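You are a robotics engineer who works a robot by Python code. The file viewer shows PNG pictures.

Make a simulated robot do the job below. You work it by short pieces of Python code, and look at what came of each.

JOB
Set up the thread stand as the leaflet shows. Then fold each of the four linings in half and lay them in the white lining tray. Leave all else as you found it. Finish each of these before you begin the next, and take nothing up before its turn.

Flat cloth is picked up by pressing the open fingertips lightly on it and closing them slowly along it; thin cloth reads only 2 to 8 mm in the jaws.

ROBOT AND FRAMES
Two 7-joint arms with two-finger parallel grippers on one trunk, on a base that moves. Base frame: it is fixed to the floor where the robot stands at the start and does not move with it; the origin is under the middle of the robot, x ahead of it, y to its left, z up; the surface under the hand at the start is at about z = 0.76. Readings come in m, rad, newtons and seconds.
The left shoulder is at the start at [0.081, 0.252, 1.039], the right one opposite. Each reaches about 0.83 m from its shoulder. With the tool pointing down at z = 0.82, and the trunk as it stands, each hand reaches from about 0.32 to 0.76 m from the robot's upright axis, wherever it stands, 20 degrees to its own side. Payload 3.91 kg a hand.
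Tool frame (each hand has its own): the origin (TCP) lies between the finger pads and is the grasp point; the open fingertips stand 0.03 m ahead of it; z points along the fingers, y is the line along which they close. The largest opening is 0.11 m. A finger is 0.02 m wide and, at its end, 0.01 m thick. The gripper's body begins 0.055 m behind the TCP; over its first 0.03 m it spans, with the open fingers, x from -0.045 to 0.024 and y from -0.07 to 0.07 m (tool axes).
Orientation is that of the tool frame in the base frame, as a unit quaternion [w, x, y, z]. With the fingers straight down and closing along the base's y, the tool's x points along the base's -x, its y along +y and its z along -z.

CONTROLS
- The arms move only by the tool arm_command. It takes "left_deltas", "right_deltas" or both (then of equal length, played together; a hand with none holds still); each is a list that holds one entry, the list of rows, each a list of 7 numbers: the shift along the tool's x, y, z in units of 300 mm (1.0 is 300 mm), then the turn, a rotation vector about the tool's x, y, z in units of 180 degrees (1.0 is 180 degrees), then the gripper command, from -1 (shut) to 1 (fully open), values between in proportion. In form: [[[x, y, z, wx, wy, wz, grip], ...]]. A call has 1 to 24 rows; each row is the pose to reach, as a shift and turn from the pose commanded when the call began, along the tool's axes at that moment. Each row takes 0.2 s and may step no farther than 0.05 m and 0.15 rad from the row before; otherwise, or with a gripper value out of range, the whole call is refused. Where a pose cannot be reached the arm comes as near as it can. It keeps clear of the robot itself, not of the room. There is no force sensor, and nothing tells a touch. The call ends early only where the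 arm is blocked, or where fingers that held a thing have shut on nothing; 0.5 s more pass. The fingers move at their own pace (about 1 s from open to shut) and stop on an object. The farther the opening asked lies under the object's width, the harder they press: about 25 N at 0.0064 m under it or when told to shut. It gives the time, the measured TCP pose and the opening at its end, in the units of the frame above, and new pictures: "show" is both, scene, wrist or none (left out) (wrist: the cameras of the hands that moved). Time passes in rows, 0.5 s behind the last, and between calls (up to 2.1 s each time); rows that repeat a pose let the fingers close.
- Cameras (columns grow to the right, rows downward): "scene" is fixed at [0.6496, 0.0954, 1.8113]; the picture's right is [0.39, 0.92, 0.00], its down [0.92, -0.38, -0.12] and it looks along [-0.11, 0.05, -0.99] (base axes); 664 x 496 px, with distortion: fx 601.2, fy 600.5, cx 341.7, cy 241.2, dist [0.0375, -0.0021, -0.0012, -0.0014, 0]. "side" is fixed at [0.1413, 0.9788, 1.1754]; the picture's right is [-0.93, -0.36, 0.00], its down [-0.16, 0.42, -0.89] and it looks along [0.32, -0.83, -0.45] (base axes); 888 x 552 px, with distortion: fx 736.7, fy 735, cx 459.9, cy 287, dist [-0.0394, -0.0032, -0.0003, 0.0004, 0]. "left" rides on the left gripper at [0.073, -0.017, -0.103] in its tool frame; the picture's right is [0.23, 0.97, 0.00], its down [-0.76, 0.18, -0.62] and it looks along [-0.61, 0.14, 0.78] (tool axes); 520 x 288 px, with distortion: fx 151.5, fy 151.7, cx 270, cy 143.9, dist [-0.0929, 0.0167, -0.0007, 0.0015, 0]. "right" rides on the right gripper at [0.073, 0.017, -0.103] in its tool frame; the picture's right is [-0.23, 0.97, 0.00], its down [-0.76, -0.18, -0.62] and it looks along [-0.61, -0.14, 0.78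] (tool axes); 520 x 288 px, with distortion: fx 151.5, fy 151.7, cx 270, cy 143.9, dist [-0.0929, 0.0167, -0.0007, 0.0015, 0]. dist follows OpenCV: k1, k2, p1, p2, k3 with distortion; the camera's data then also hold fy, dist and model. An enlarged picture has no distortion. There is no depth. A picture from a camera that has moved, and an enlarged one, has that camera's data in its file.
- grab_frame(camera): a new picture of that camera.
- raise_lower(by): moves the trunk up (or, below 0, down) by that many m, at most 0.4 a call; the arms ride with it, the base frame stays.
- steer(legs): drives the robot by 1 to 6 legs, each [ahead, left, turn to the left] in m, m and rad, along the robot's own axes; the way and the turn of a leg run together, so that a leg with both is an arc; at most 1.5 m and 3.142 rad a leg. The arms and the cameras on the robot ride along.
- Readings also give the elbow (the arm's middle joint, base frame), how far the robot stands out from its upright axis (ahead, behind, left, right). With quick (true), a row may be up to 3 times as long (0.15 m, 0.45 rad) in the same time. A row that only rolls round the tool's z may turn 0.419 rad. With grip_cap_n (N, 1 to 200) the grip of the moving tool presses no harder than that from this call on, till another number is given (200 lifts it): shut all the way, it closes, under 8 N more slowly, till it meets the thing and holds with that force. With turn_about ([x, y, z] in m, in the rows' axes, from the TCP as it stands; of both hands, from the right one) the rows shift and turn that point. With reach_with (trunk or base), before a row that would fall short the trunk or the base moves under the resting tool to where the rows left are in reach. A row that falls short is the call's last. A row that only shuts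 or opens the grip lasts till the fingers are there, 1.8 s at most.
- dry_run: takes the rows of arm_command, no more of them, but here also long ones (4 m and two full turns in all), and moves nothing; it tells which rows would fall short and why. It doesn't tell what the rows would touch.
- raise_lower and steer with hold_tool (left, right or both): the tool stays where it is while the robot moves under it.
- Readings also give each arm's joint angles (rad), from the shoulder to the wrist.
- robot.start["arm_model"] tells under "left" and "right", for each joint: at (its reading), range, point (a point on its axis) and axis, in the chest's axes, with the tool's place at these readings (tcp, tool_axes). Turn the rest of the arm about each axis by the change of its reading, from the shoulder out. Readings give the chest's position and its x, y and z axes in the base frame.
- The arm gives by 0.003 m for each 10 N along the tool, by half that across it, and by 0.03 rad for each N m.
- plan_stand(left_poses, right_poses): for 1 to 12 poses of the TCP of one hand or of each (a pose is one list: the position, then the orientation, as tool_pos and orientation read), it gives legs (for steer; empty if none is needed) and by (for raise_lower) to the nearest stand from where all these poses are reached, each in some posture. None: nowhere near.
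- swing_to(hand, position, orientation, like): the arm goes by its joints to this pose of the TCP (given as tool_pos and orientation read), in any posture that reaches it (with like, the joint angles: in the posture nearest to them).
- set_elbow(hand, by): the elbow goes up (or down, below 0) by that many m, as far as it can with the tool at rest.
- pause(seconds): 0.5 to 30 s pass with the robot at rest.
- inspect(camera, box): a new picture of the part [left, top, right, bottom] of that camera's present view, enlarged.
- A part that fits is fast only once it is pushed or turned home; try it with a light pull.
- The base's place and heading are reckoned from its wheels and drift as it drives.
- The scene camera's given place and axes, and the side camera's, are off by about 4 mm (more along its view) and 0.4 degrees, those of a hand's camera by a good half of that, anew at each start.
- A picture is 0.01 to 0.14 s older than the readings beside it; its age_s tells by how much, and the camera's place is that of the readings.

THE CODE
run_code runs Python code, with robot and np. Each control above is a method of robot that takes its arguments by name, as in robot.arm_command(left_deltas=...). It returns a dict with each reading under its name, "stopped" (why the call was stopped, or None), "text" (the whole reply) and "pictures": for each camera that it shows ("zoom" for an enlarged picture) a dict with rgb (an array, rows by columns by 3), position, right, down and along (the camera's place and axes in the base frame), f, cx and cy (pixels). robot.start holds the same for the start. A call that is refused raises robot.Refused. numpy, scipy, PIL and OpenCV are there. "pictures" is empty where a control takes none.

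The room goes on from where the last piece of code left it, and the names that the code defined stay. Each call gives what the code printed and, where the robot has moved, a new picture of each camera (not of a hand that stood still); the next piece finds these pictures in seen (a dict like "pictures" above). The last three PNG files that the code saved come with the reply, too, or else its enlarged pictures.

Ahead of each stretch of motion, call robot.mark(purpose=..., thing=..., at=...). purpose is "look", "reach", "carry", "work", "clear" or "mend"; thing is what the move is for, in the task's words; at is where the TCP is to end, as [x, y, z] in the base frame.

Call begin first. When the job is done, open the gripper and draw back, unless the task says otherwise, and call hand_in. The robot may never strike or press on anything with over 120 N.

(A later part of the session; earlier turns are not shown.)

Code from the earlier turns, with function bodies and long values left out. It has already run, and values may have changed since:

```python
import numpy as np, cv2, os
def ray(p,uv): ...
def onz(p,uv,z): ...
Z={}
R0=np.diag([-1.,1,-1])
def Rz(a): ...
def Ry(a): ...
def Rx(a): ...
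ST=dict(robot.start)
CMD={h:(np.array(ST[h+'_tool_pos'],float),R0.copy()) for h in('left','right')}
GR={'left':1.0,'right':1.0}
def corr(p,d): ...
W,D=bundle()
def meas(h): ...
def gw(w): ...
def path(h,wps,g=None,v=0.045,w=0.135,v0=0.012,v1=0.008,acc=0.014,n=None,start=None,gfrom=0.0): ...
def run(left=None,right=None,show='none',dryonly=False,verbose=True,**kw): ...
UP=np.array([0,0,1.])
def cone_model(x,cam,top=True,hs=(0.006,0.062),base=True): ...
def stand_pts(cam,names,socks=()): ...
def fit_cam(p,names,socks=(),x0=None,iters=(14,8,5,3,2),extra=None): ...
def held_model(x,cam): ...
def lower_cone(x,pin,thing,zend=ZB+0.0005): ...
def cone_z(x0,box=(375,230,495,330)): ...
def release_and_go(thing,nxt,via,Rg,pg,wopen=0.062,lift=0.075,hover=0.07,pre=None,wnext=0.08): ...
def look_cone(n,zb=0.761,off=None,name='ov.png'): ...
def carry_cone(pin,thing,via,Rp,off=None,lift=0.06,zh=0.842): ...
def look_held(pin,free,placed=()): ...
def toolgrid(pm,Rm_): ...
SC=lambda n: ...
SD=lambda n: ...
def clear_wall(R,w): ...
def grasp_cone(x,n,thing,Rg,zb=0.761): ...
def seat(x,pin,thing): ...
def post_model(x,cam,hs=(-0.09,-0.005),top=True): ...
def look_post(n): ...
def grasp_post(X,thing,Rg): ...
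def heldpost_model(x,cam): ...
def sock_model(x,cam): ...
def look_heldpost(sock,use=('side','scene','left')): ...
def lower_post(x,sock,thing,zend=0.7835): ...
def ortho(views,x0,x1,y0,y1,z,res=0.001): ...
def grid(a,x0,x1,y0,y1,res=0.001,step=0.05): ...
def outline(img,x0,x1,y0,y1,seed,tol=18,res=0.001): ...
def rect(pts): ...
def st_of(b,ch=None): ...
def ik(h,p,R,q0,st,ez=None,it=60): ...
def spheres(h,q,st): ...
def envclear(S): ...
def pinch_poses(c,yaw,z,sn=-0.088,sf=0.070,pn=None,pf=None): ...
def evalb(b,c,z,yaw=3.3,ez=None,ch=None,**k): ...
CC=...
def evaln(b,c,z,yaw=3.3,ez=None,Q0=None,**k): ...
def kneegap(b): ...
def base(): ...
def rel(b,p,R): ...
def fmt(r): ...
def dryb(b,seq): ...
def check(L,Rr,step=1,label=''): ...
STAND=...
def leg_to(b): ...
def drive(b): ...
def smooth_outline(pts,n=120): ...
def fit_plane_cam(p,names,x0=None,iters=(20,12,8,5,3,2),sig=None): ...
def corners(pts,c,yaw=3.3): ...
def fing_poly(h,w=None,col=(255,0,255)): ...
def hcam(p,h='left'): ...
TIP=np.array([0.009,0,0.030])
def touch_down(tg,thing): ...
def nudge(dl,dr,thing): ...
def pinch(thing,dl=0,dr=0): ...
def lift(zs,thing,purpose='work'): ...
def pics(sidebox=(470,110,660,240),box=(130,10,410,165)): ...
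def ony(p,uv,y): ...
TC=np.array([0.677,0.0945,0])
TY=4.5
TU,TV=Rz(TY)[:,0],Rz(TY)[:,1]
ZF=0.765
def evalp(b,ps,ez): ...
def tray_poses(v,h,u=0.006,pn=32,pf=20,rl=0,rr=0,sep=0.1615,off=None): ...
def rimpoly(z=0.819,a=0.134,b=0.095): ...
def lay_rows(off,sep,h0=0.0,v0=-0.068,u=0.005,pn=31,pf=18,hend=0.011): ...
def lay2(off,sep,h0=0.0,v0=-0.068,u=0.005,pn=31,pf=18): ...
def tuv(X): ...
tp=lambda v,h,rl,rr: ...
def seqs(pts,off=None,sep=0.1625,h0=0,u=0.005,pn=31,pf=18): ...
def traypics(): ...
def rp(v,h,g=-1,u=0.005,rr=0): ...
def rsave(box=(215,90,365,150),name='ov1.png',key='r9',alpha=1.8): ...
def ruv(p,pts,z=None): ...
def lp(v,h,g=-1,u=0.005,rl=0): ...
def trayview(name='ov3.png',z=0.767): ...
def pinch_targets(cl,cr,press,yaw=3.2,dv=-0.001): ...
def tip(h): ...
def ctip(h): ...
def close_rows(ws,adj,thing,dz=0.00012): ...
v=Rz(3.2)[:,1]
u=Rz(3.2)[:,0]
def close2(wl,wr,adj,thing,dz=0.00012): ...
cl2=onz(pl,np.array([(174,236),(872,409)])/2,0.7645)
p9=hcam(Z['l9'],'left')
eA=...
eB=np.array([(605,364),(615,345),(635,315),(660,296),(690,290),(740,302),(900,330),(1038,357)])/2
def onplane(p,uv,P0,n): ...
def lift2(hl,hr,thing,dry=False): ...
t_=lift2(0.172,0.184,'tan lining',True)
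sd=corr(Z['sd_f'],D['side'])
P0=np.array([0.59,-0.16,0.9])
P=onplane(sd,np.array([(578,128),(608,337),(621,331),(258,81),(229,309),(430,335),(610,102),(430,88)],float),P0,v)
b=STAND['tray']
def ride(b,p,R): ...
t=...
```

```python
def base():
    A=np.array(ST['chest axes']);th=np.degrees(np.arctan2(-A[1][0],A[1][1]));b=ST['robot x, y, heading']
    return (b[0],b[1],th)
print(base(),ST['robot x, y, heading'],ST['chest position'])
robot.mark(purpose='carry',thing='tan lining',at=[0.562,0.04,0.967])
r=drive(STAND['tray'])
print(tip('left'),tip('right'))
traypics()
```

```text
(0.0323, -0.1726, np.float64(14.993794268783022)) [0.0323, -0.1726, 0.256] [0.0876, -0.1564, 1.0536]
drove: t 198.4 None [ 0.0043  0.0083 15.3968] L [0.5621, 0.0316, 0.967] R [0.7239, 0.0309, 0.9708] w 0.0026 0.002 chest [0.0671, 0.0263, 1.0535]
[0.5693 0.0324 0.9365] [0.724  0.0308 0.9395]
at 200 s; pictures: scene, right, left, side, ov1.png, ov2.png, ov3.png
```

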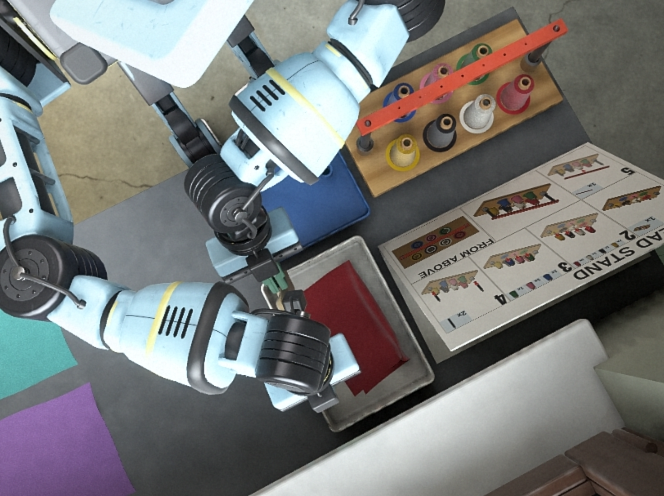

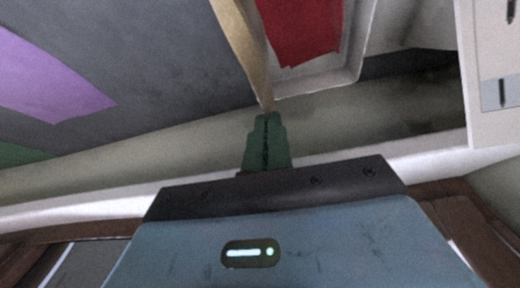

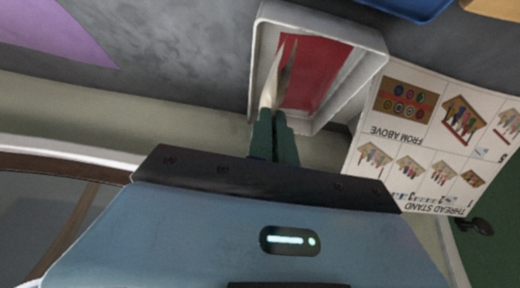

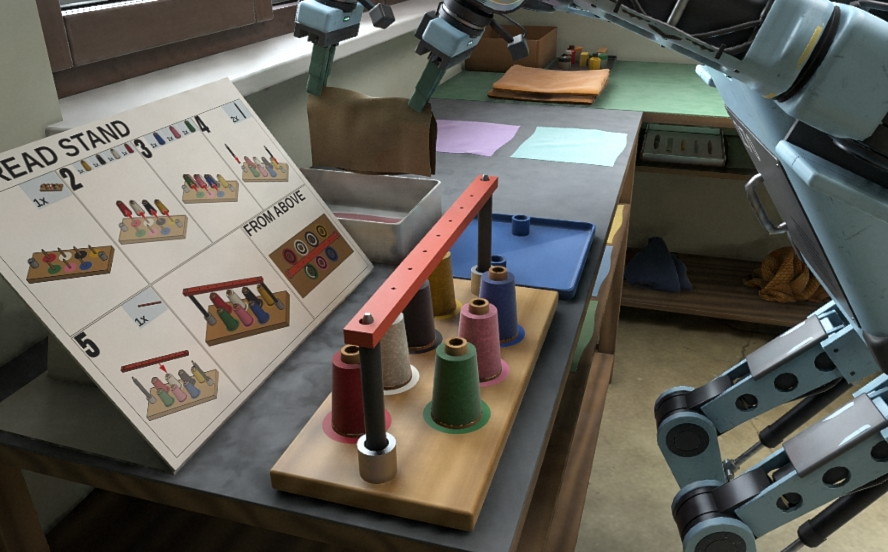

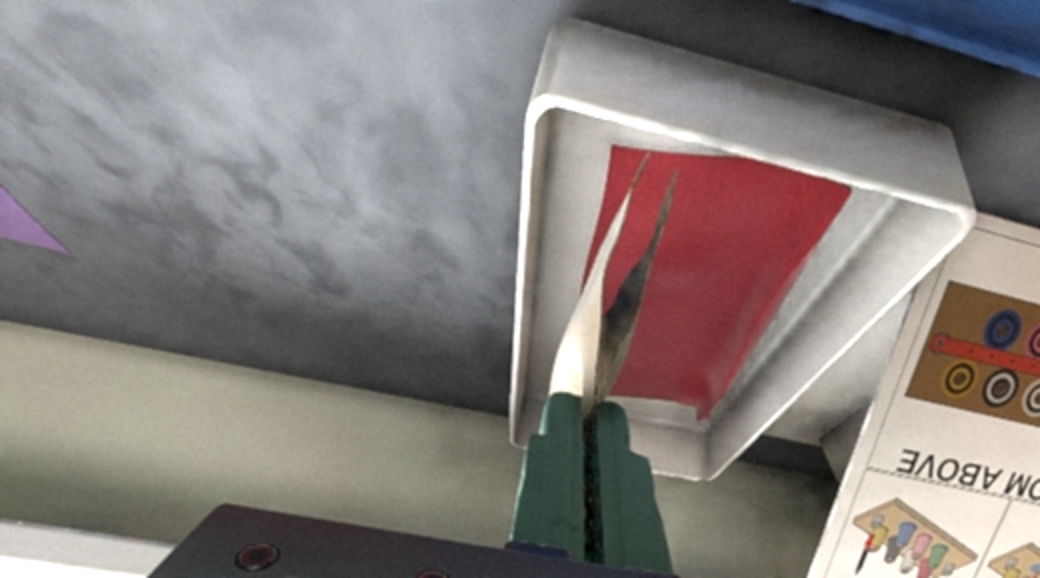

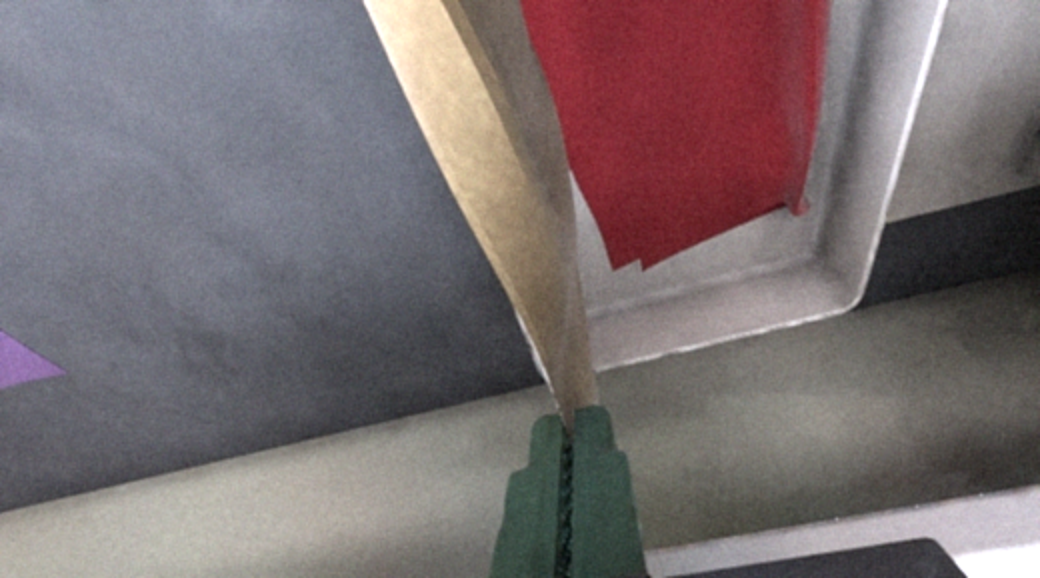

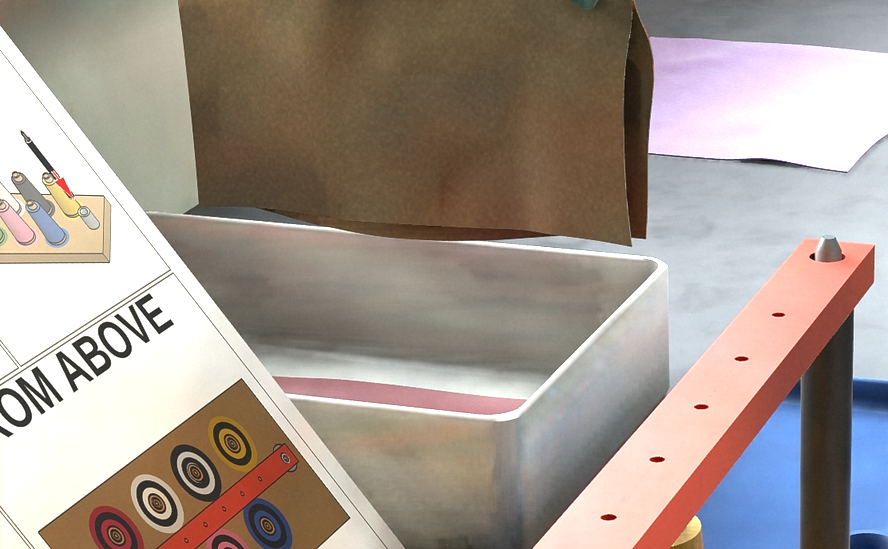

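```python
def uvof(P): return np.round(np.c_[(P-TC)@TU,(P-TC)@TV]*1000,1).tolist()
pl=hcam(Z['l8'],'left');pr=hcam(Z['r8'],'right')
zl=0.8195+0.003;zr=0.8195-0.005
print('L near rim',uvof(onz(pl,np.array([(600,112),(700,140),(850,182),(930,203)])/2,zl)))
print('L -v rim',uvof(onz(pl,np.array([(528,150),(521,260),(514,400)])/2,zl)))
print('L +v rim',uvof(onz(pl,np.array([(940,256),(850,342),(740,452)])/2,zl)))
print('L far rim',uvof(onz(pl,np.array([(660,475),(690,479)])/2,zl)))
print('R +v rim',uvof(onz(pr,np.array([(937,20),(905,140),(872,260)])/2,zr)))
print('R far rim',uvof(onz(pr,np.array([(610,368),(700,346),(820,316)])/2,zr)))
print('R red corners',uvof(onz(pr,np.array([(612,269),(643,271),(808,210)])/2,0.759)))
print('L red corners',uvof(onz(pl,np.array([(611,146),(852,190)])/2,0.768)))
print('tips',uvof(np.array([tip('left'),tip('right')])))
sd=corr(Z['sd_f'],D['side'])
P=onplane(sd,np.array([(631,246),(646,238),(199,207),(430,240)],float),np.array([0.57,0.028,0.9]),TV);print(np.round(P,4),uvof(P))
```

```text
L near rim [[-128.4, -62.8], [-128.3, -23.6], [-128.1, 39.7], [-128.5, 75.3]]
L -v rim [[-108.8, -88.2], [-56.2, -87.8], [69.4, -85.4]]
L +v rim [[-109.5, 99.0], [-52.3, 99.3], [81.3, 103.6]]
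L far rim [[146.9, 57.3], [144.0, 86.1]]
R +v rim [[11.1, 87.1], [48.3, 87.9], [101.5, 88.4]]
R far rim [[130.7, -56.0], [130.1, -0.8], [129.0, 67.5]]
R red corners [[100.6, -43.4], [107.2, -24.5], [97.0, 74.2]]
L red corners [[-86.7, -52.9], [-96.2, 72.6]]
tips [[-112.2, -53.5], [41.9, -67.2]]
[[0.5548 0.0268 0.8361]
 [0.5484 0.0263 0.8401]
 [0.746  0.0418 0.8358]
 [0.6419 0.0337 0.8308]] [[-127.1, -57.9], [-133.5, -57.9], [64.6, -57.9], [-39.7, -57.9]]
at 200 s; pictures: none, as the robot has not moved
```

```python
OFF={'left':np.array([0.001,0.005,0.003]),'right':np.array([-0.001,-0.004,-0.005])}   # told - true, in tray axes
def tp(h,u_,v_,hh,roll=0,pitch=None,yaw=TY):
    R=Rz(yaw)@Rx(roll)@Ry(-(pitch or {'left':30,'right':17}[h]))@R0;o=OFF[h]
    return TC+TU*(u_+o[0])+TV*(v_+o[1])+UP*(ZF+hh+o[2])-R@TIP,R
def tuvh(h):
    t=tip(h);return np.round(np.array([(t-TC)@TU,(t-TC)@TV,t[2]-ZF])-OFF[h],4)
ARC=[(0.03,1.03),(0.13,0.955),(0.33,0.85),(0.55,0.70),(0.72,0.54),(0.85,0.39),(0.93,0.27),(0.975,0.19)]
def layplan(Lh,un,sep,v0,h0,rl0=-6):
    s1={};s2={};n=None
    for h,uu in(('left',un),('right',un+sep)):
        c=tuvh(h);L=Lh[h];r0=rl0 if h=='left' else 0
        wps=[tp(h,c[0]+0.8*(uu-c[0]),c[1]+0.8*(v0-c[1]),c[2]-0.006,r0*0.6),tp(h,uu,v0,c[2]-0.028,r0),tp(h,uu,v0,L*1.12+h0,r0)]
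        s1[h]=path(h,wps,v=0.026,acc=0.008,v0=0.006,v1=0.008,n=n);n=len(s1[h])
        s2[h]=[(*tp(h,uu,v0+a*L,h0+b*L,r0*(1-min(1,a/0.85))),GR[h]) for a,b in ARC]
    return s1,s2
print(tuvh('left'),tuvh('right'))
sep=tuvh('right')[0]-tuvh('left')[0]
s1,s2=layplan({'left':0.094,'right':0.109},-0.078,sep,-0.067,0.001)
check(s1['left']+s2['left'],s1['right']+s2['right']);print(len(s1['left']))
run(s1['left']+s2['left'],s1['right']+s2['right'],dryonly=True)
```

```text
[-0.1132 -0.0585  0.1685] [ 0.0429 -0.0632  0.1795]
 {'-err': (-0.055, 13), 'bar': (0.045, 13), 'sill': (0.026, 8), 'leaf': (0.033, 12), 'arms': (-0.016, 13)} end q {'left': array([ 2.34,  0.05, -1.99,  1.49,  1.24, -1.04,  1.43]), 'right': array([ 2.07, -0.2 , -1.53,  0.19, -1.82,  1.26, -2.52])} elbows [array([0.338, 0.351, 1.091]), array([ 0.433, -0.036,  1.017])]
6
dry 14 rows: right hand would fall short: row 14 (row 14: the arm is stretched; short by 0.01 m and 0.0 rad; the last pose is in reach with the trunk moved by -0.1 m; with reach_with the robot looks for a place from which the rows are in reach)
at 200 s; pictures: scene, side
```

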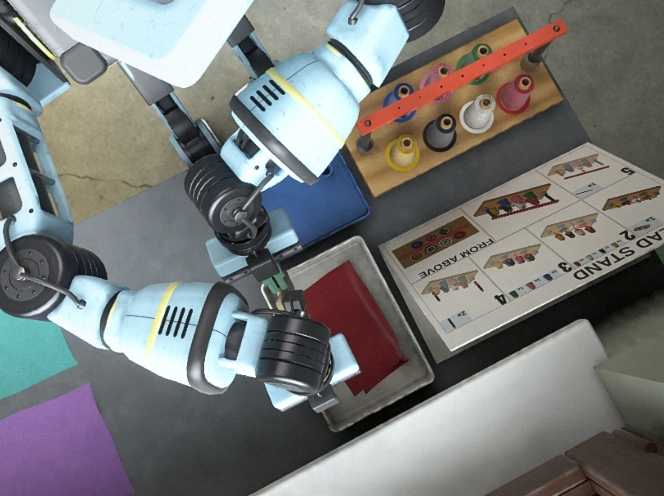

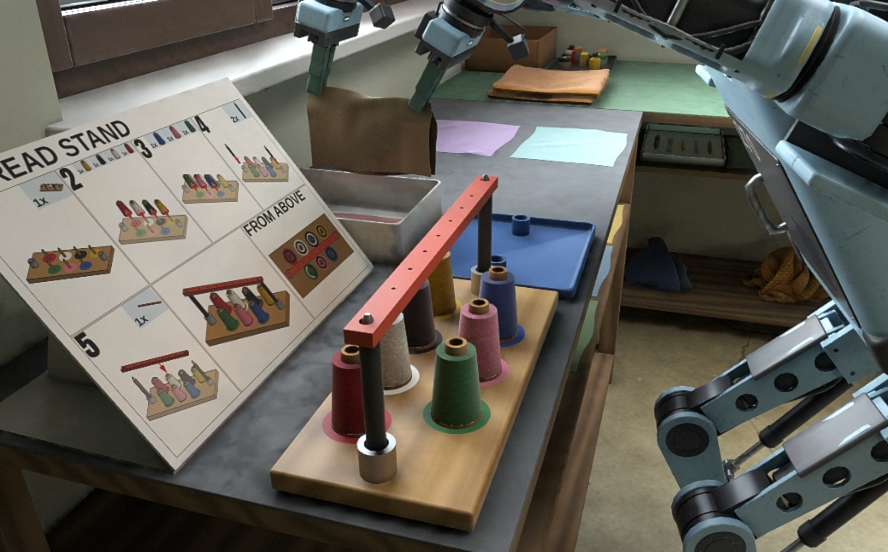

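```python
def layplan(Lh,un,sep,v0,h0,rl0=-6,dpl=0,dpr=0,rr1=0,rl1=0):
    s1={};s2={};n=None
    for h,uu,p0,dp,r1 in(('left',un,30,dpl,rl1),('right',un+sep,17,dpr,rr1)):
        c=tuvh(h);L=Lh[h];r0=rl0 if h=='left' else 0
        wps=[tp(h,c[0]+0.8*(uu-c[0]),c[1]+0.8*(v0-c[1]),c[2]-0.006,r0*0.6),tp(h,uu,v0,c[2]-0.028,r0),tp(h,uu,v0,L*1.12+h0,r0)]
        s1[h]=path(h,wps,v=0.026,acc=0.008,v0=0.006,v1=0.008,n=n);n=len(s1[h])
        s2[h]=[(*tp(h,uu,v0+a*L,h0+b*L,r0+(r1-r0)*min(1,a/0.85),p0+dp*min(1,a/0.9)),GR[h]) for a,b in ARC]
    return s1,s2
for un,dpl,dpr,rr1 in[(-0.088,0,0,0),(-0.088,2,3,0),(-0.088,2,3,3),(-0.092,1,2,2),(-0.085,3,4,0)]:
    s1,s2=layplan({'left':0.094,'right':0.109},un,sep,-0.068,0.001,dpl=dpl,dpr=dpr,rr1=rr1,rl1=0)
    check(s1['left']+s2['left'],s1['right']+s2['right'],label=str((un,dpl,dpr,rr1)))
    run(s1['left']+s2['left'],s1['right']+s2['right'],dryonly=True)
```

```text
(-0.088, 0, 0, 0) {'-err': (-0.0, 0), 'bar': (0.044, 12), 'sill': (0.036, 6), 'leaf': (0.029, 11), 'arms': (0.004, 12)} end q {'left': array([ 2.35,  0.06, -1.99,  1.54,  1.22, -1.05,  1.46]), 'right': array([ 2.07, -0.08, -1.55,  0.45, -1.84,  1.29, -2.38])} elbows [array([0.337, 0.354, 1.094]), array([ 0.451, -0.07 ,  1.016])]
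dry 13 rows: every row is in reach
(-0.088, 2, 3, 0) {'-err': (-0.0, 0), 'bar': (0.04, 12), 'sill': (0.037, 6), 'leaf': (0.026, 12), 'arms': (0.012, 12)} end q {'left': array([ 2.35,  0.06, -2.01,  1.57,  1.17, -1.04,  1.51]), 'right': array([ 2.07, -0.01, -1.57,  0.62, -1.89,  1.27, -2.27])} elbows [array([0.336, 0.354, 1.096]), array([ 0.461, -0.093,  1.014])]
dry 13 rows: every row is in reach
(-0.088, 2, 3, 3) {'-err': (-0.0, 0), 'bar': (0.04, 12), 'sill': (0.037, 6), 'leaf': (0.03, 12), 'arms': (0.02, 12)} end q {'left': array([ 2.35,  0.06, -2.01,  1.57,  1.17, -1.04,  1.51]), 'right': array([ 2.06,  0.04, -1.55,  0.69, -1.88,  1.24, -2.24])} elbows [array([0.336, 0.354, 1.096]), array([ 0.466, -0.108,  1.012])]
dry 13 rows: every row is in reach
(-0.092, 1, 2, 2) {'-err': (-0.0, 0), 'bar': (0.041, 12), 'sill': (0.041, 6), 'leaf': (0.028, 12), 'arms': (0.018, 12)} end q {'left': array([ 2.35,  0.06, -2.  ,  1.57,  1.19, -1.05,  1.5 ]), 'right': array([ 2.06,  0.03, -1.55,  0.68, -1.87,  1.27, -2.25])} elbows [array([0.336, 0.355, 1.097]), array([ 0.465, -0.104,  1.013])]
dry 13 rows: every row is in reach
(-0.085, 3, 4, 0) {'-err': (-0.0, 0), 'bar': (0.039, 12), 'sill': (0.035, 6), 'leaf': (0.027, 12), 'arms': (0.012, 12)} end q {'left': array([ 2.35,  0.06, -2.01,  1.57,  1.15, -1.03,  1.53]), 'right': array([ 2.07, -0.  , -1.57,  0.63, -1.9 ,  1.26, -2.26])} elbows [array([0.336, 0.354, 1.096]), array([ 0.461, -0.094,  1.014])]
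dry 13 rows: every row is in reach
at 200 s; pictures: scene, side
```

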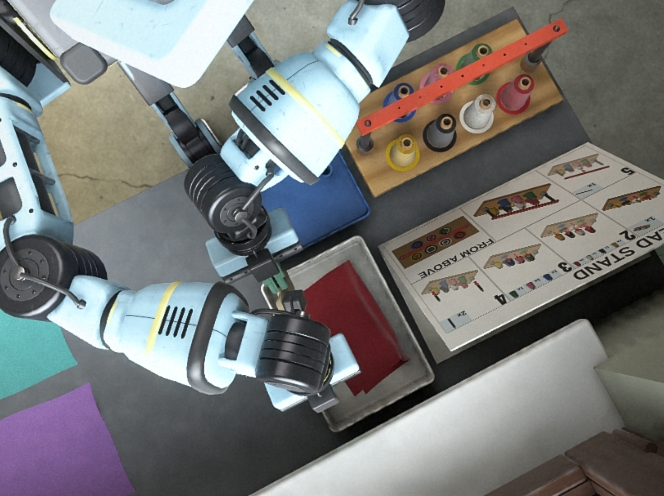

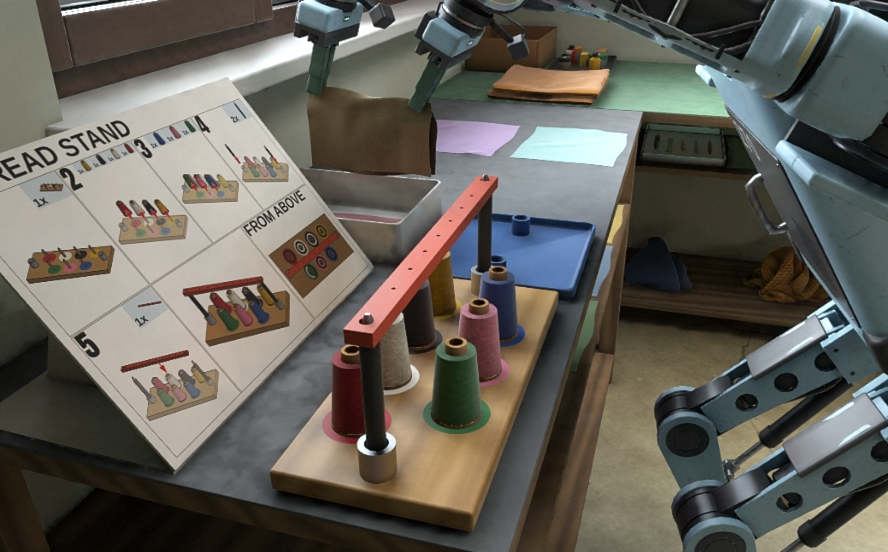

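```python
s1,s2=layplan({'left':0.094,'right':0.109},-0.087,sep,-0.068,0.001,dpl=1,dpr=2,rr1=2,rl1=0)
assert 'every row' in run(s1['left']+s2['left'],s1['right']+s2['right'],dryonly=True)
robot.mark(purpose='carry',thing='tan lining',at=list(s2['left'][-1][0]))
run(s1['left']+s2['left'][:1],s1['right']+s2['right'][:1]);print(tuvh('left'),tuvh('right'))
traypics()
```

```text
dry 13 rows: every row is in reach
left t 202.3 rows 6 pos [0.5881 0.0305 0.8958] err mm [-0.4  0.2 -0.3] rot err deg [ 0.09 -0.07 -0.08] w 0.0026 q [2.414, -0.096, -1.836, 1.384, 1.375, -1.114, 1.421] elbow [0.34, 0.301, 1.1201]
right t 202.3 rows 6 pos [0.7496 0.0324 0.9042] err mm [-0.5  1.1 -0.4] rot err deg [ 0.1  -0.08 -0.19] w 0.002 q [2.201, 0.312, -1.51, 0.956, -1.798, 1.456, -2.3] elbow [0.483, -0.1959, 1.0591]
[-0.0874 -0.0649  0.0975] [ 0.0688 -0.0635  0.1129]
at 203 s; pictures: scene, right, left, side, ov1.png, ov2.png, ov3.png
```

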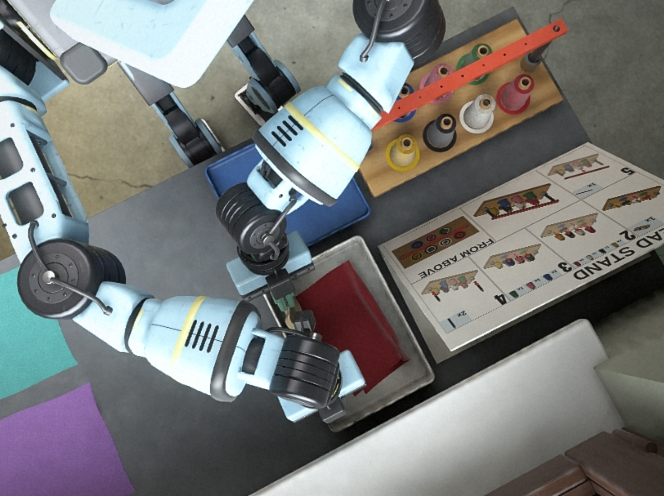

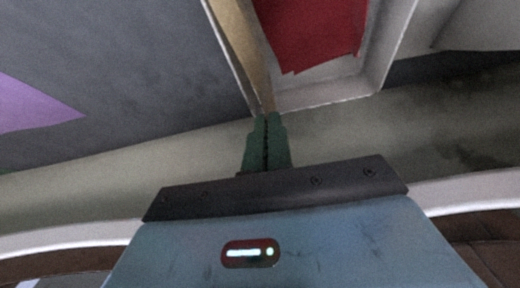

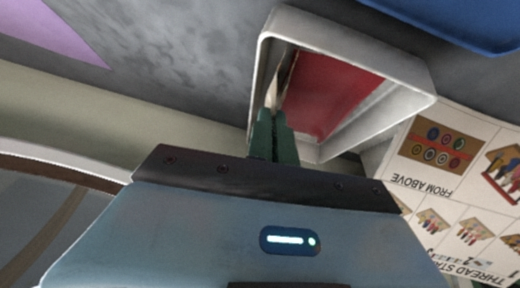

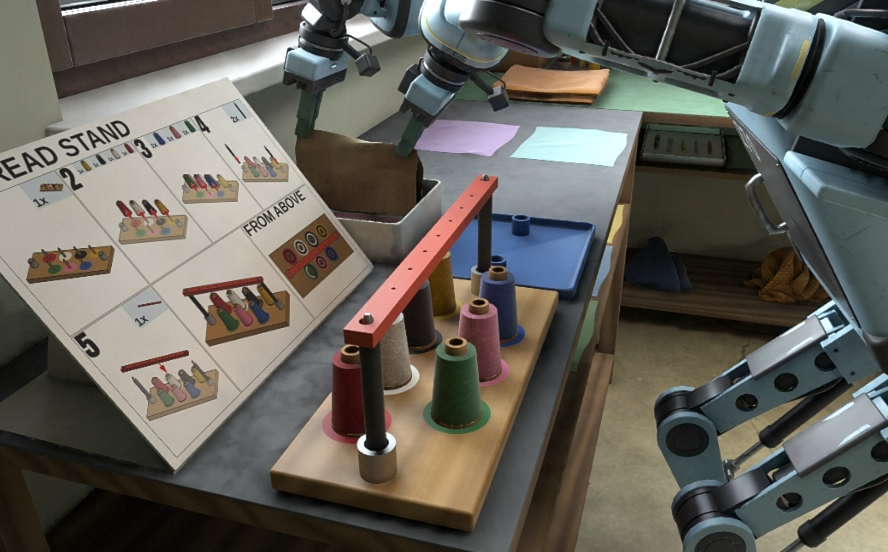

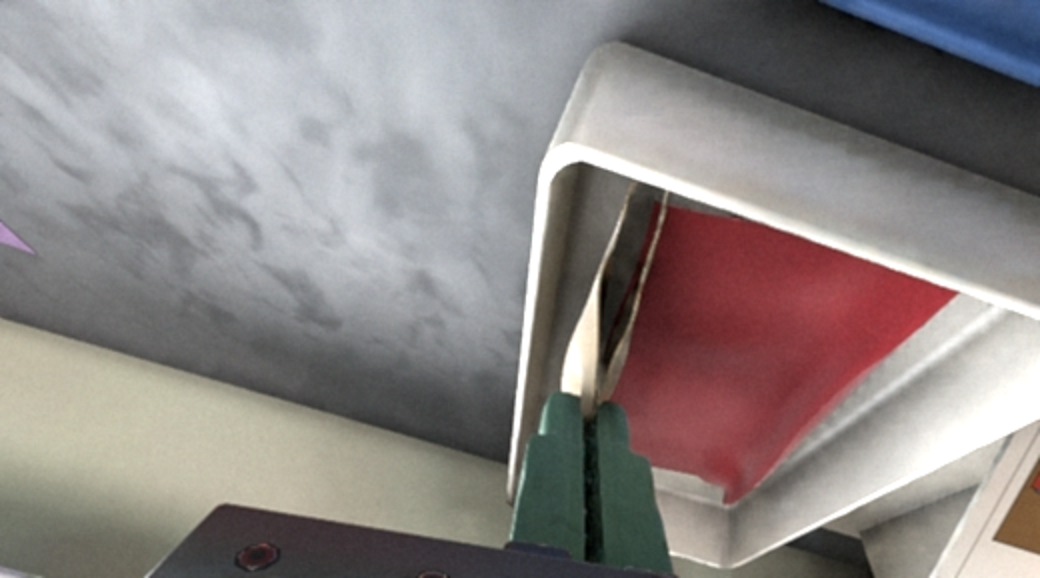

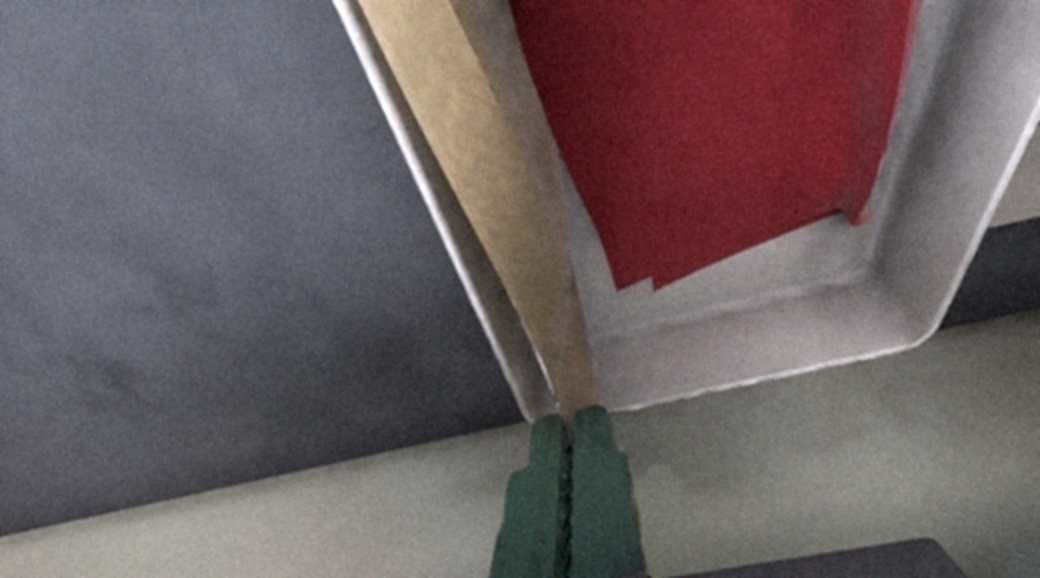

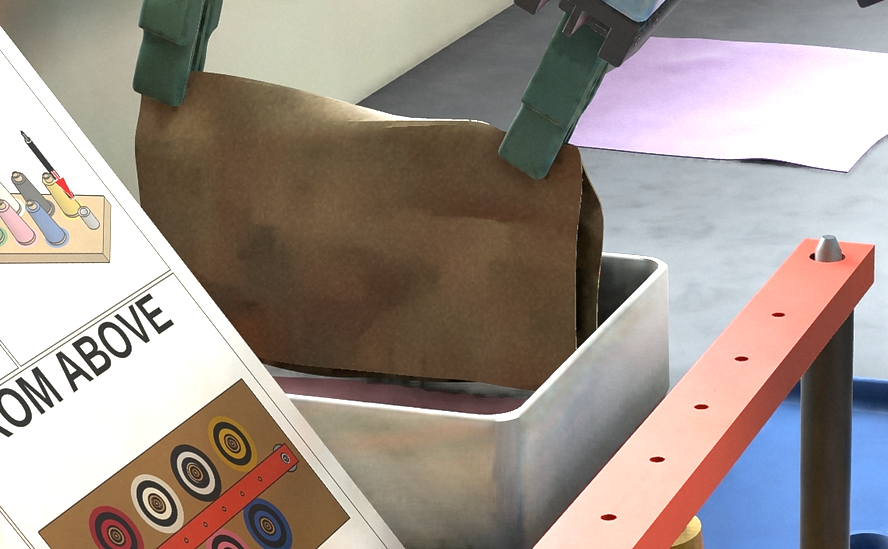

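```python
_,s2=layplan({'left':0.094,'right':0.109},-0.087,sep,-0.068,-0.002,dpl=1,dpr=2,rr1=2,rl1=0)
s2={h:s[1:] for h,s in s2.items()}
for h in s2: p,R,g=s2[h][-1];s2[h][-1]=(p+UP*0.002,R,g)
assert 'every row' in run(s2['left'],s2['right'],dryonly=True)
robot.mark(purpose='carry',thing='tan lining',at=list(s2['left'][-1][0]))
run(s2['left'],s2['right']);print(tuvh('left'),tuvh('right'))
traypics()
```

```text
dry 7 rows: every row is in reach
left t 205.0 rows 7 pos [0.5811 0.1161 0.8154] err mm [-0.2  0.4 -0.8] rot err deg [-0.14  0.11 -0.14] w 0.0026 q [2.335, 0.061, -1.99, 1.545, 1.194, -1.047, 1.477] elbow [0.336, 0.356, 1.091]
right t 205.0 rows 7 pos [0.7405 0.1335 0.8121] err mm [-0.5  0.7  0.1] rot err deg [-0.1   0.01  0.12] w 0.002 q [2.063, 0.0, -1.55, 0.611, -1.864, 1.258, -2.293] elbow [0.4611, -0.0943, 1.0128]
[-0.0872  0.024   0.017 ] [0.0686 0.0389 0.0208]
at 205 s; pictures: scene, right, left, side, ov1.png, ov2.png, ov3.png
```

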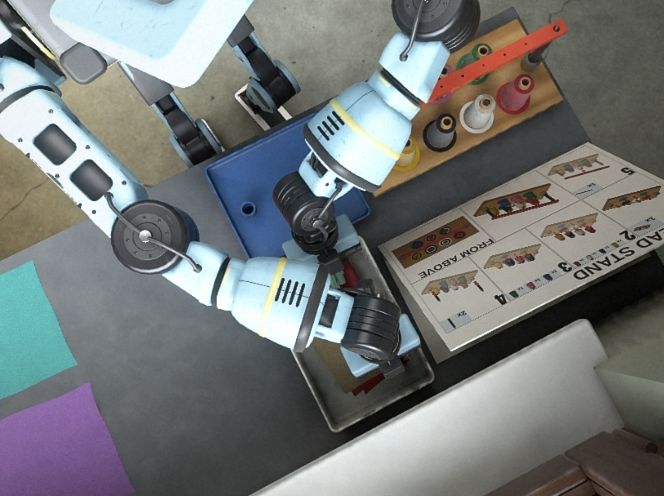

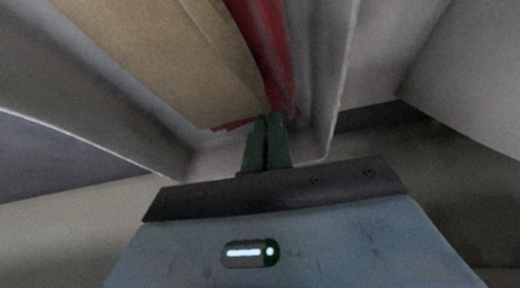

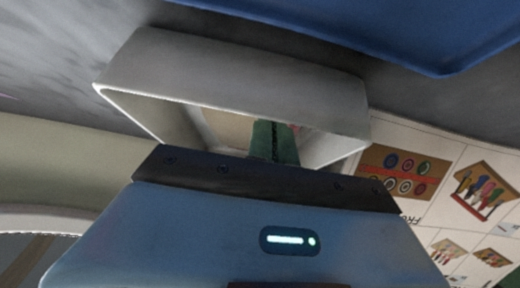

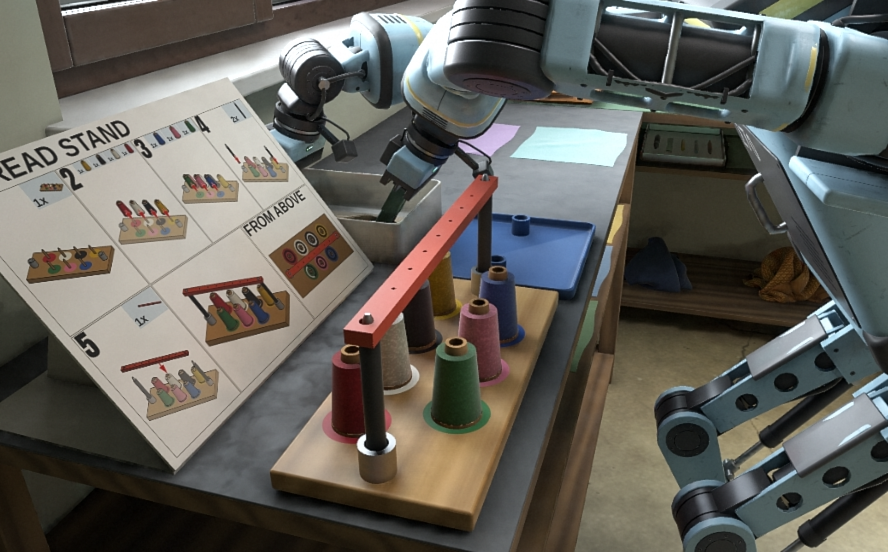

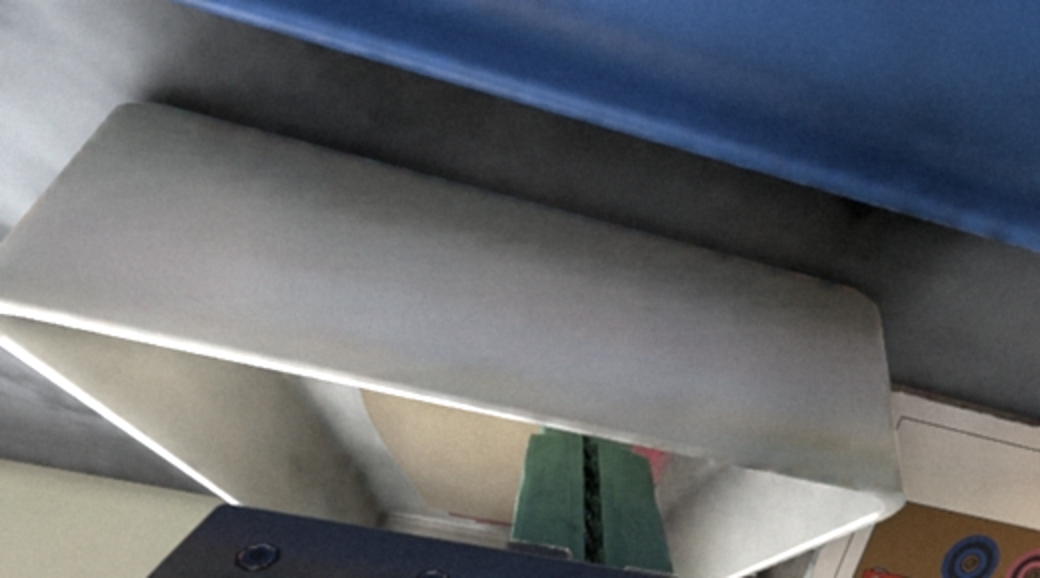

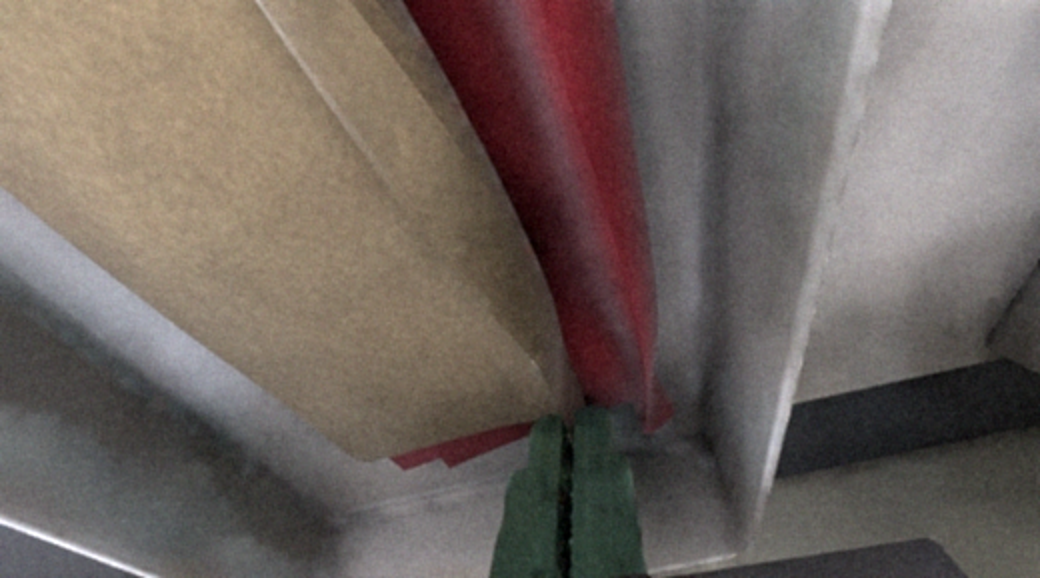

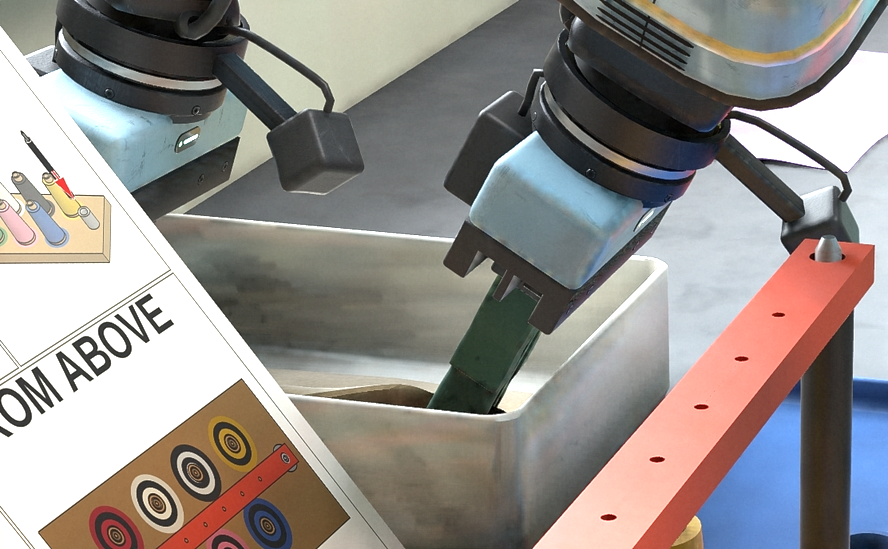

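```python
kw=dict(sn=-0.082,sf=0.076)
for nm in('purple','teal'):
    b=STAND[nm];print(nm,b,kneegap(b),CC[nm])
    for z in(0.761,0.845,0.94): print(z,fmt(evaln(b,np.array(CC[nm]),z,**kw)))
```

```text
purple (np.float64(0.051887936328619155), -0.475, 15) 0.10038840125792048 [ 0.693 -0.463]
0.761 err 0.000 arms 0.033 (17, 18) bar 0.382 sill 0.073 leaf 0.452 L [ 2.25 -0.16 -1.94  1.42  1.17 -1.14  1.55] R [ 2.26  0.32 -2.01  1.11 -1.56  1.09 -2.11]
0.845 err 0.000 arms 0.033 (17, 18) bar 0.365 sill 0.051 leaf 0.438 L [ 2.23 -0.1  -1.65  1.45  1.13 -1.39  1.41] R [ 2.23  0.38 -1.64  1.13 -1.74  1.39 -2.16]
0.94 err 0.000 arms 0.021 (15, 9) bar 0.373 sill 0.069 leaf 0.445 L [ 2.2  -0.13 -1.32  1.41  1.06 -1.67  1.25] R [ 2.19  0.32 -1.23  1.05 -1.96  1.71 -2.27]
teal (-0.055, -0.5, 15) 0.20927633758653963 [ 0.4595 -0.483 ]
0.761 err 0.000 arms 0.033 (17, 18) bar 0.392 sill 0.292 leaf 0.503 L [ 2.25 -0.08 -1.9   1.91  1.02 -1.37  1.91] R [ 2.26  0.49 -1.9   1.7  -1.83  1.24 -1.65]
0.845 err 0.000 arms 0.033 (17, 18) bar 0.377 sill 0.286 leaf 0.492 L [ 2.22 -0.02 -1.62  1.94  1.1  -1.6   1.76] R [ 2.23  0.53 -1.61  1.72 -1.8   1.51 -1.74]
0.94 err 0.000 arms 0.033 (17, 18) bar 0.384 sill 0.298 leaf 0.497 L [ 2.2  -0.05 -1.31  1.9   1.15 -1.87  1.62] R [ 2.2   0.48 -1.28  1.66 -1.81  1.81 -1.83]
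at 205 s; pictures: none, as the robot has not moved
```

```python
WO=0.052
def release(nextname,thing,pl_=31,pr_=19,dry=False,zt=0.850):
    ps=pinch_poses(np.array(CC[nextname]),3.3,zt,**kw) if nextname else None
    s={};n=None;tail={}
    for h,pt,ro in(('left',pl_,0),('right',pr_,2)):
        c=tuvh(h)
        s[h]=[(*tp(h,c[0],c[1]+dv,c[2]+dh,ro,pt),gw(w)) for dv,dh,w in[(0.001,0.001,0.022),(0.004,0.004,0.034),(0.009,0.010,0.040),(0.013,0.020,0.044),(0.014,0.034,WO)]]
    for h in('right','left'):
        st=s[h][-1][:2];c=tuvh(h)
        P=rel(STAND[nextname],*ps[h])
        mid=(st[0]+(P[0]-st[0])*[0.25,0.25,0.8],st[1])
        tail[h]=path(h,[mid,P],g=gw(WO),v=0.03,v0=0.016,start=st,n=n);n=len(tail[h]);s[h]+=tail[h]
    check(s['left'],s['right']);t=run(s['left'],s['right'],dryonly=True);print([ (h,s[h][-1][0]) for h in s])
    if dry or 'every row' not in t: return s
    robot.mark(purpose='clear',thing=thing,at=list(s['left'][-1][0]));run(s['left'],s['right'])
s=release('purple','tan lining',dry=True)
for h in s:
    print(h,[np.round(np.r_[(x[0]+x[1]@TIP-TC)@TU,(x[0]+x[1]@TIP-TC)@TV,(x[0]+x[1]@TIP)[2]-ZF],3).tolist() for x in s[h]])
```

```text
{'-err': (-0.0, 0), 'bar': (0.04, 0), 'sill': (0.04, 4), 'leaf': (0.006, 4), 'arms': (0.011, 3)} end q {'left': array([ 2.43, -0.14, -1.87,  1.46,  1.35, -1.19,  1.5 ]), 'right': array([ 2.17,  0.39, -1.53,  1.16, -1.82,  1.45, -2.16])} elbows [array([0.34 , 0.286, 1.124]), array([ 0.484, -0.223,  1.048])]
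dry 11 rows: every row is in reach
[('left', array([0.5562, 0.0193, 0.8805])), ('right', array([0.7209, 0.03  , 0.8813]))]
left [[-0.086, 0.03, 0.021], [-0.086, 0.033, 0.024], [-0.086, 0.038, 0.03], [-0.086, 0.042, 0.04], [-0.086, 0.043, 0.054], [-0.089, 0.032, 0.068], [-0.095, 0.012, 0.08], [-0.102, -0.011, 0.083], [-0.11, -0.035, 0.084], [-0.116, -0.055, 0.085], [-0.119, -0.066, 0.085]]
right [[0.068, 0.036, 0.017], [0.068, 0.039, 0.02], [0.068, 0.044, 0.026], [0.068, 0.048, 0.036], [0.068, 0.049, 0.05], [0.065, 0.038, 0.065], [0.06, 0.017, 0.079], [0.054, -0.008, 0.082], [0.047, -0.034, 0.084], [0.042, -0.056, 0.085], [0.039, -0.068, 0.085]]
at 205 s; pictures: scene, side
```

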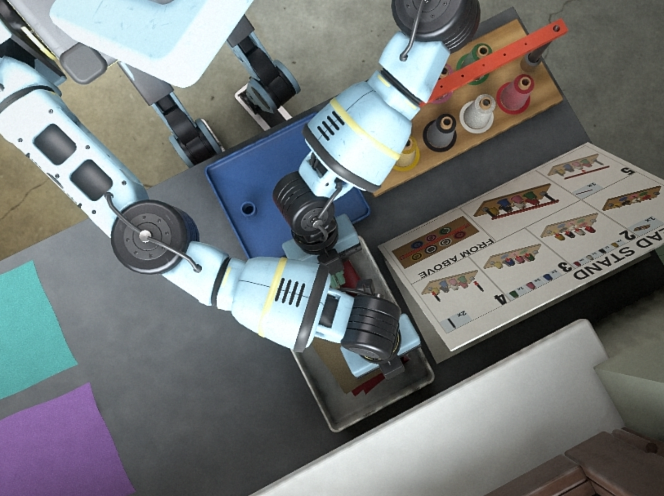

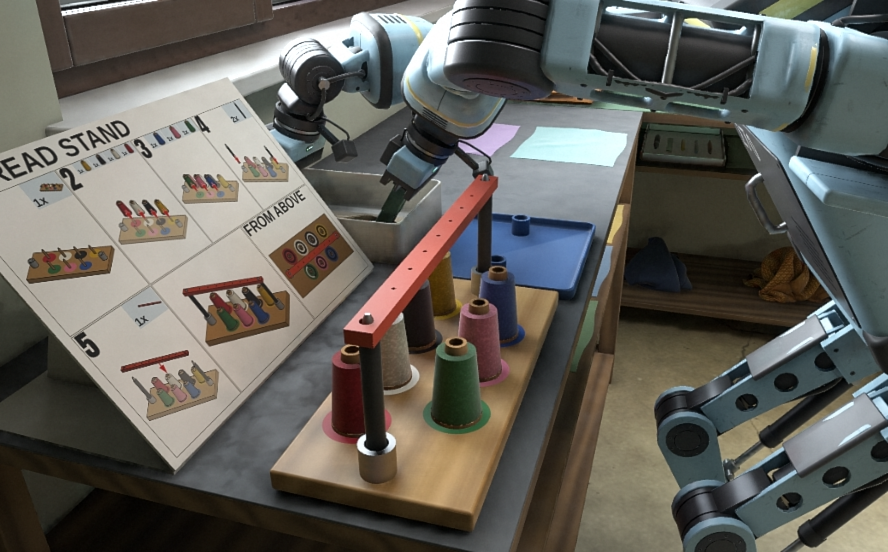

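```python
def release(nextname,thing,pl_=31,pr_=19,dry=False,zt=0.850,rr0=2,final=None):
    ps=pinch_poses(np.array(CC[nextname]),3.3,zt,**kw) if nextname else None
    s={};n=None;tail={}
    for h,pt,ro,k in(('left',pl_,0,0),('right',pr_,rr0,1)):
        c=tuvh(h)
        s[h]=[(*tp(h,c[0],c[1]+dv*(1.4 if h=='left' else 1),c[2]+dh,ro+k*dr,pt),gw(w)) for dv,dh,w,dr in[(0.001,0.001,0.022,0),(0.004,0.004,0.032,1),(0.007,0.010,0.035,2),(0.008,0.020,0.035,3),(0.005,0.034,0.035,3)]]
    for h in('right','left'):
        st=s[h][-1][:2]
        P=rel(STAND[nextname],*ps[h]) if nextname else final[h]
        mid=(st[0]+(P[0]-st[0])*[0.25,0.25,0.8],st[1])
        tail[h]=path(h,[mid,P],g=gw(WO) if nextname else 1,v=0.03,v0=0.016,start=st,n=n);n=len(tail[h]);tail[h][0]=(*tail[h][0][:2],gw(0.035));s[h]+=tail[h]
    check(s['left'],s['right']);t=run(s['left'],s['right'],dryonly=True)
    if dry or 'every row' not in t: return s
    robot.mark(purpose='clear',thing=thing,at=list(s['left'][-1][0]));run(s['left'],s['right']);return s
s=release('purple','tan lining',dry=True)
```

```text
{'-err': (-0.0, 0), 'bar': (0.04, 0), 'sill': (0.04, 4), 'leaf': (0.019, 4), 'arms': (0.014, 0)} end q {'left': array([ 2.43, -0.14, -1.87,  1.46,  1.35, -1.19,  1.5 ]), 'right': array([ 2.17,  0.39, -1.53,  1.16, -1.82,  1.45, -2.16])} elbows [array([0.34 , 0.286, 1.124]), array([ 0.484, -0.223,  1.049])]
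dry 10 rows: every row is in reach
at 205 s; pictures: scene, side
```

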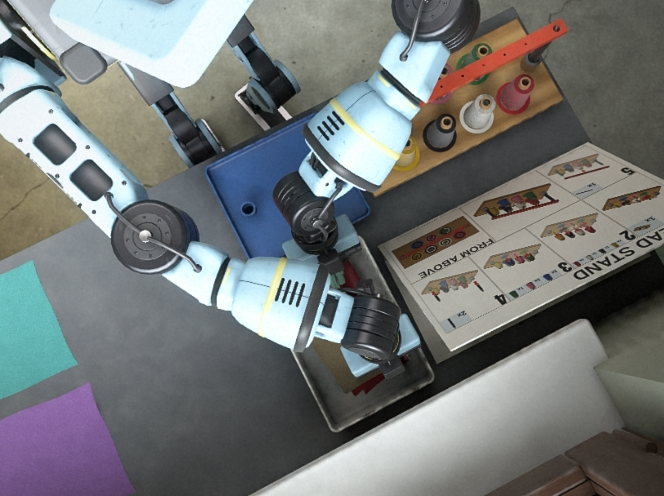

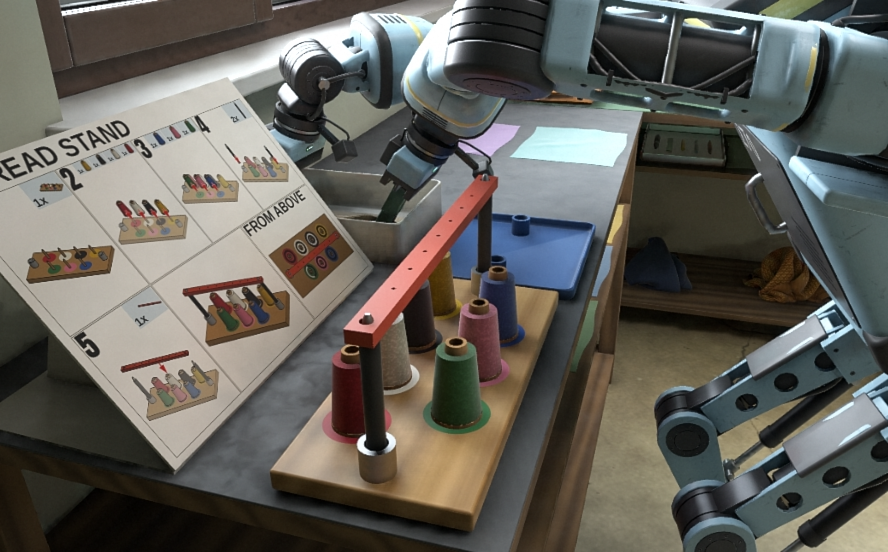

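```python
s=release('purple','tan lining')
traypics()
```

```text
{'-err': (-0.0, 0), 'bar': (0.04, 0), 'sill': (0.04, 4), 'leaf': (0.019, 4), 'arms': (0.014, 0)} end q {'left': array([ 2.43, -0.14, -1.87,  1.46,  1.35, -1.19,  1.5 ]), 'right': array([ 2.17,  0.39, -1.53,  1.16, -1.82,  1.45, -2.16])} elbows [array([0.34 , 0.286, 1.124]), array([ 0.484, -0.223,  1.049])]
dry 10 rows: every row is in reach
left t 207.7 rows 10 pos [0.5561 0.0204 0.8805] err mm [-0.1  1.1  0. ] rot err deg [ 0.13 -0.15  0.25] w 0.0516 q [2.435, -0.141, -1.868, 1.464, 1.346, -1.192, 1.499] elbow [0.34, 0.2861, 1.1241]
right t 207.7 rows 10 pos [0.7204 0.0308 0.8815] err mm [-0.5  0.8  0.2] rot err deg [ 0.03 -0.15  0.01] w 0.0516 q [2.164, 0.393, -1.52, 1.166, -1.831, 1.457, -2.157] elbow [0.4838, -0.223, 1.0472]
at 208 s; pictures: scene, right, left, side, ov1.png, ov2.png, ov3.png
```

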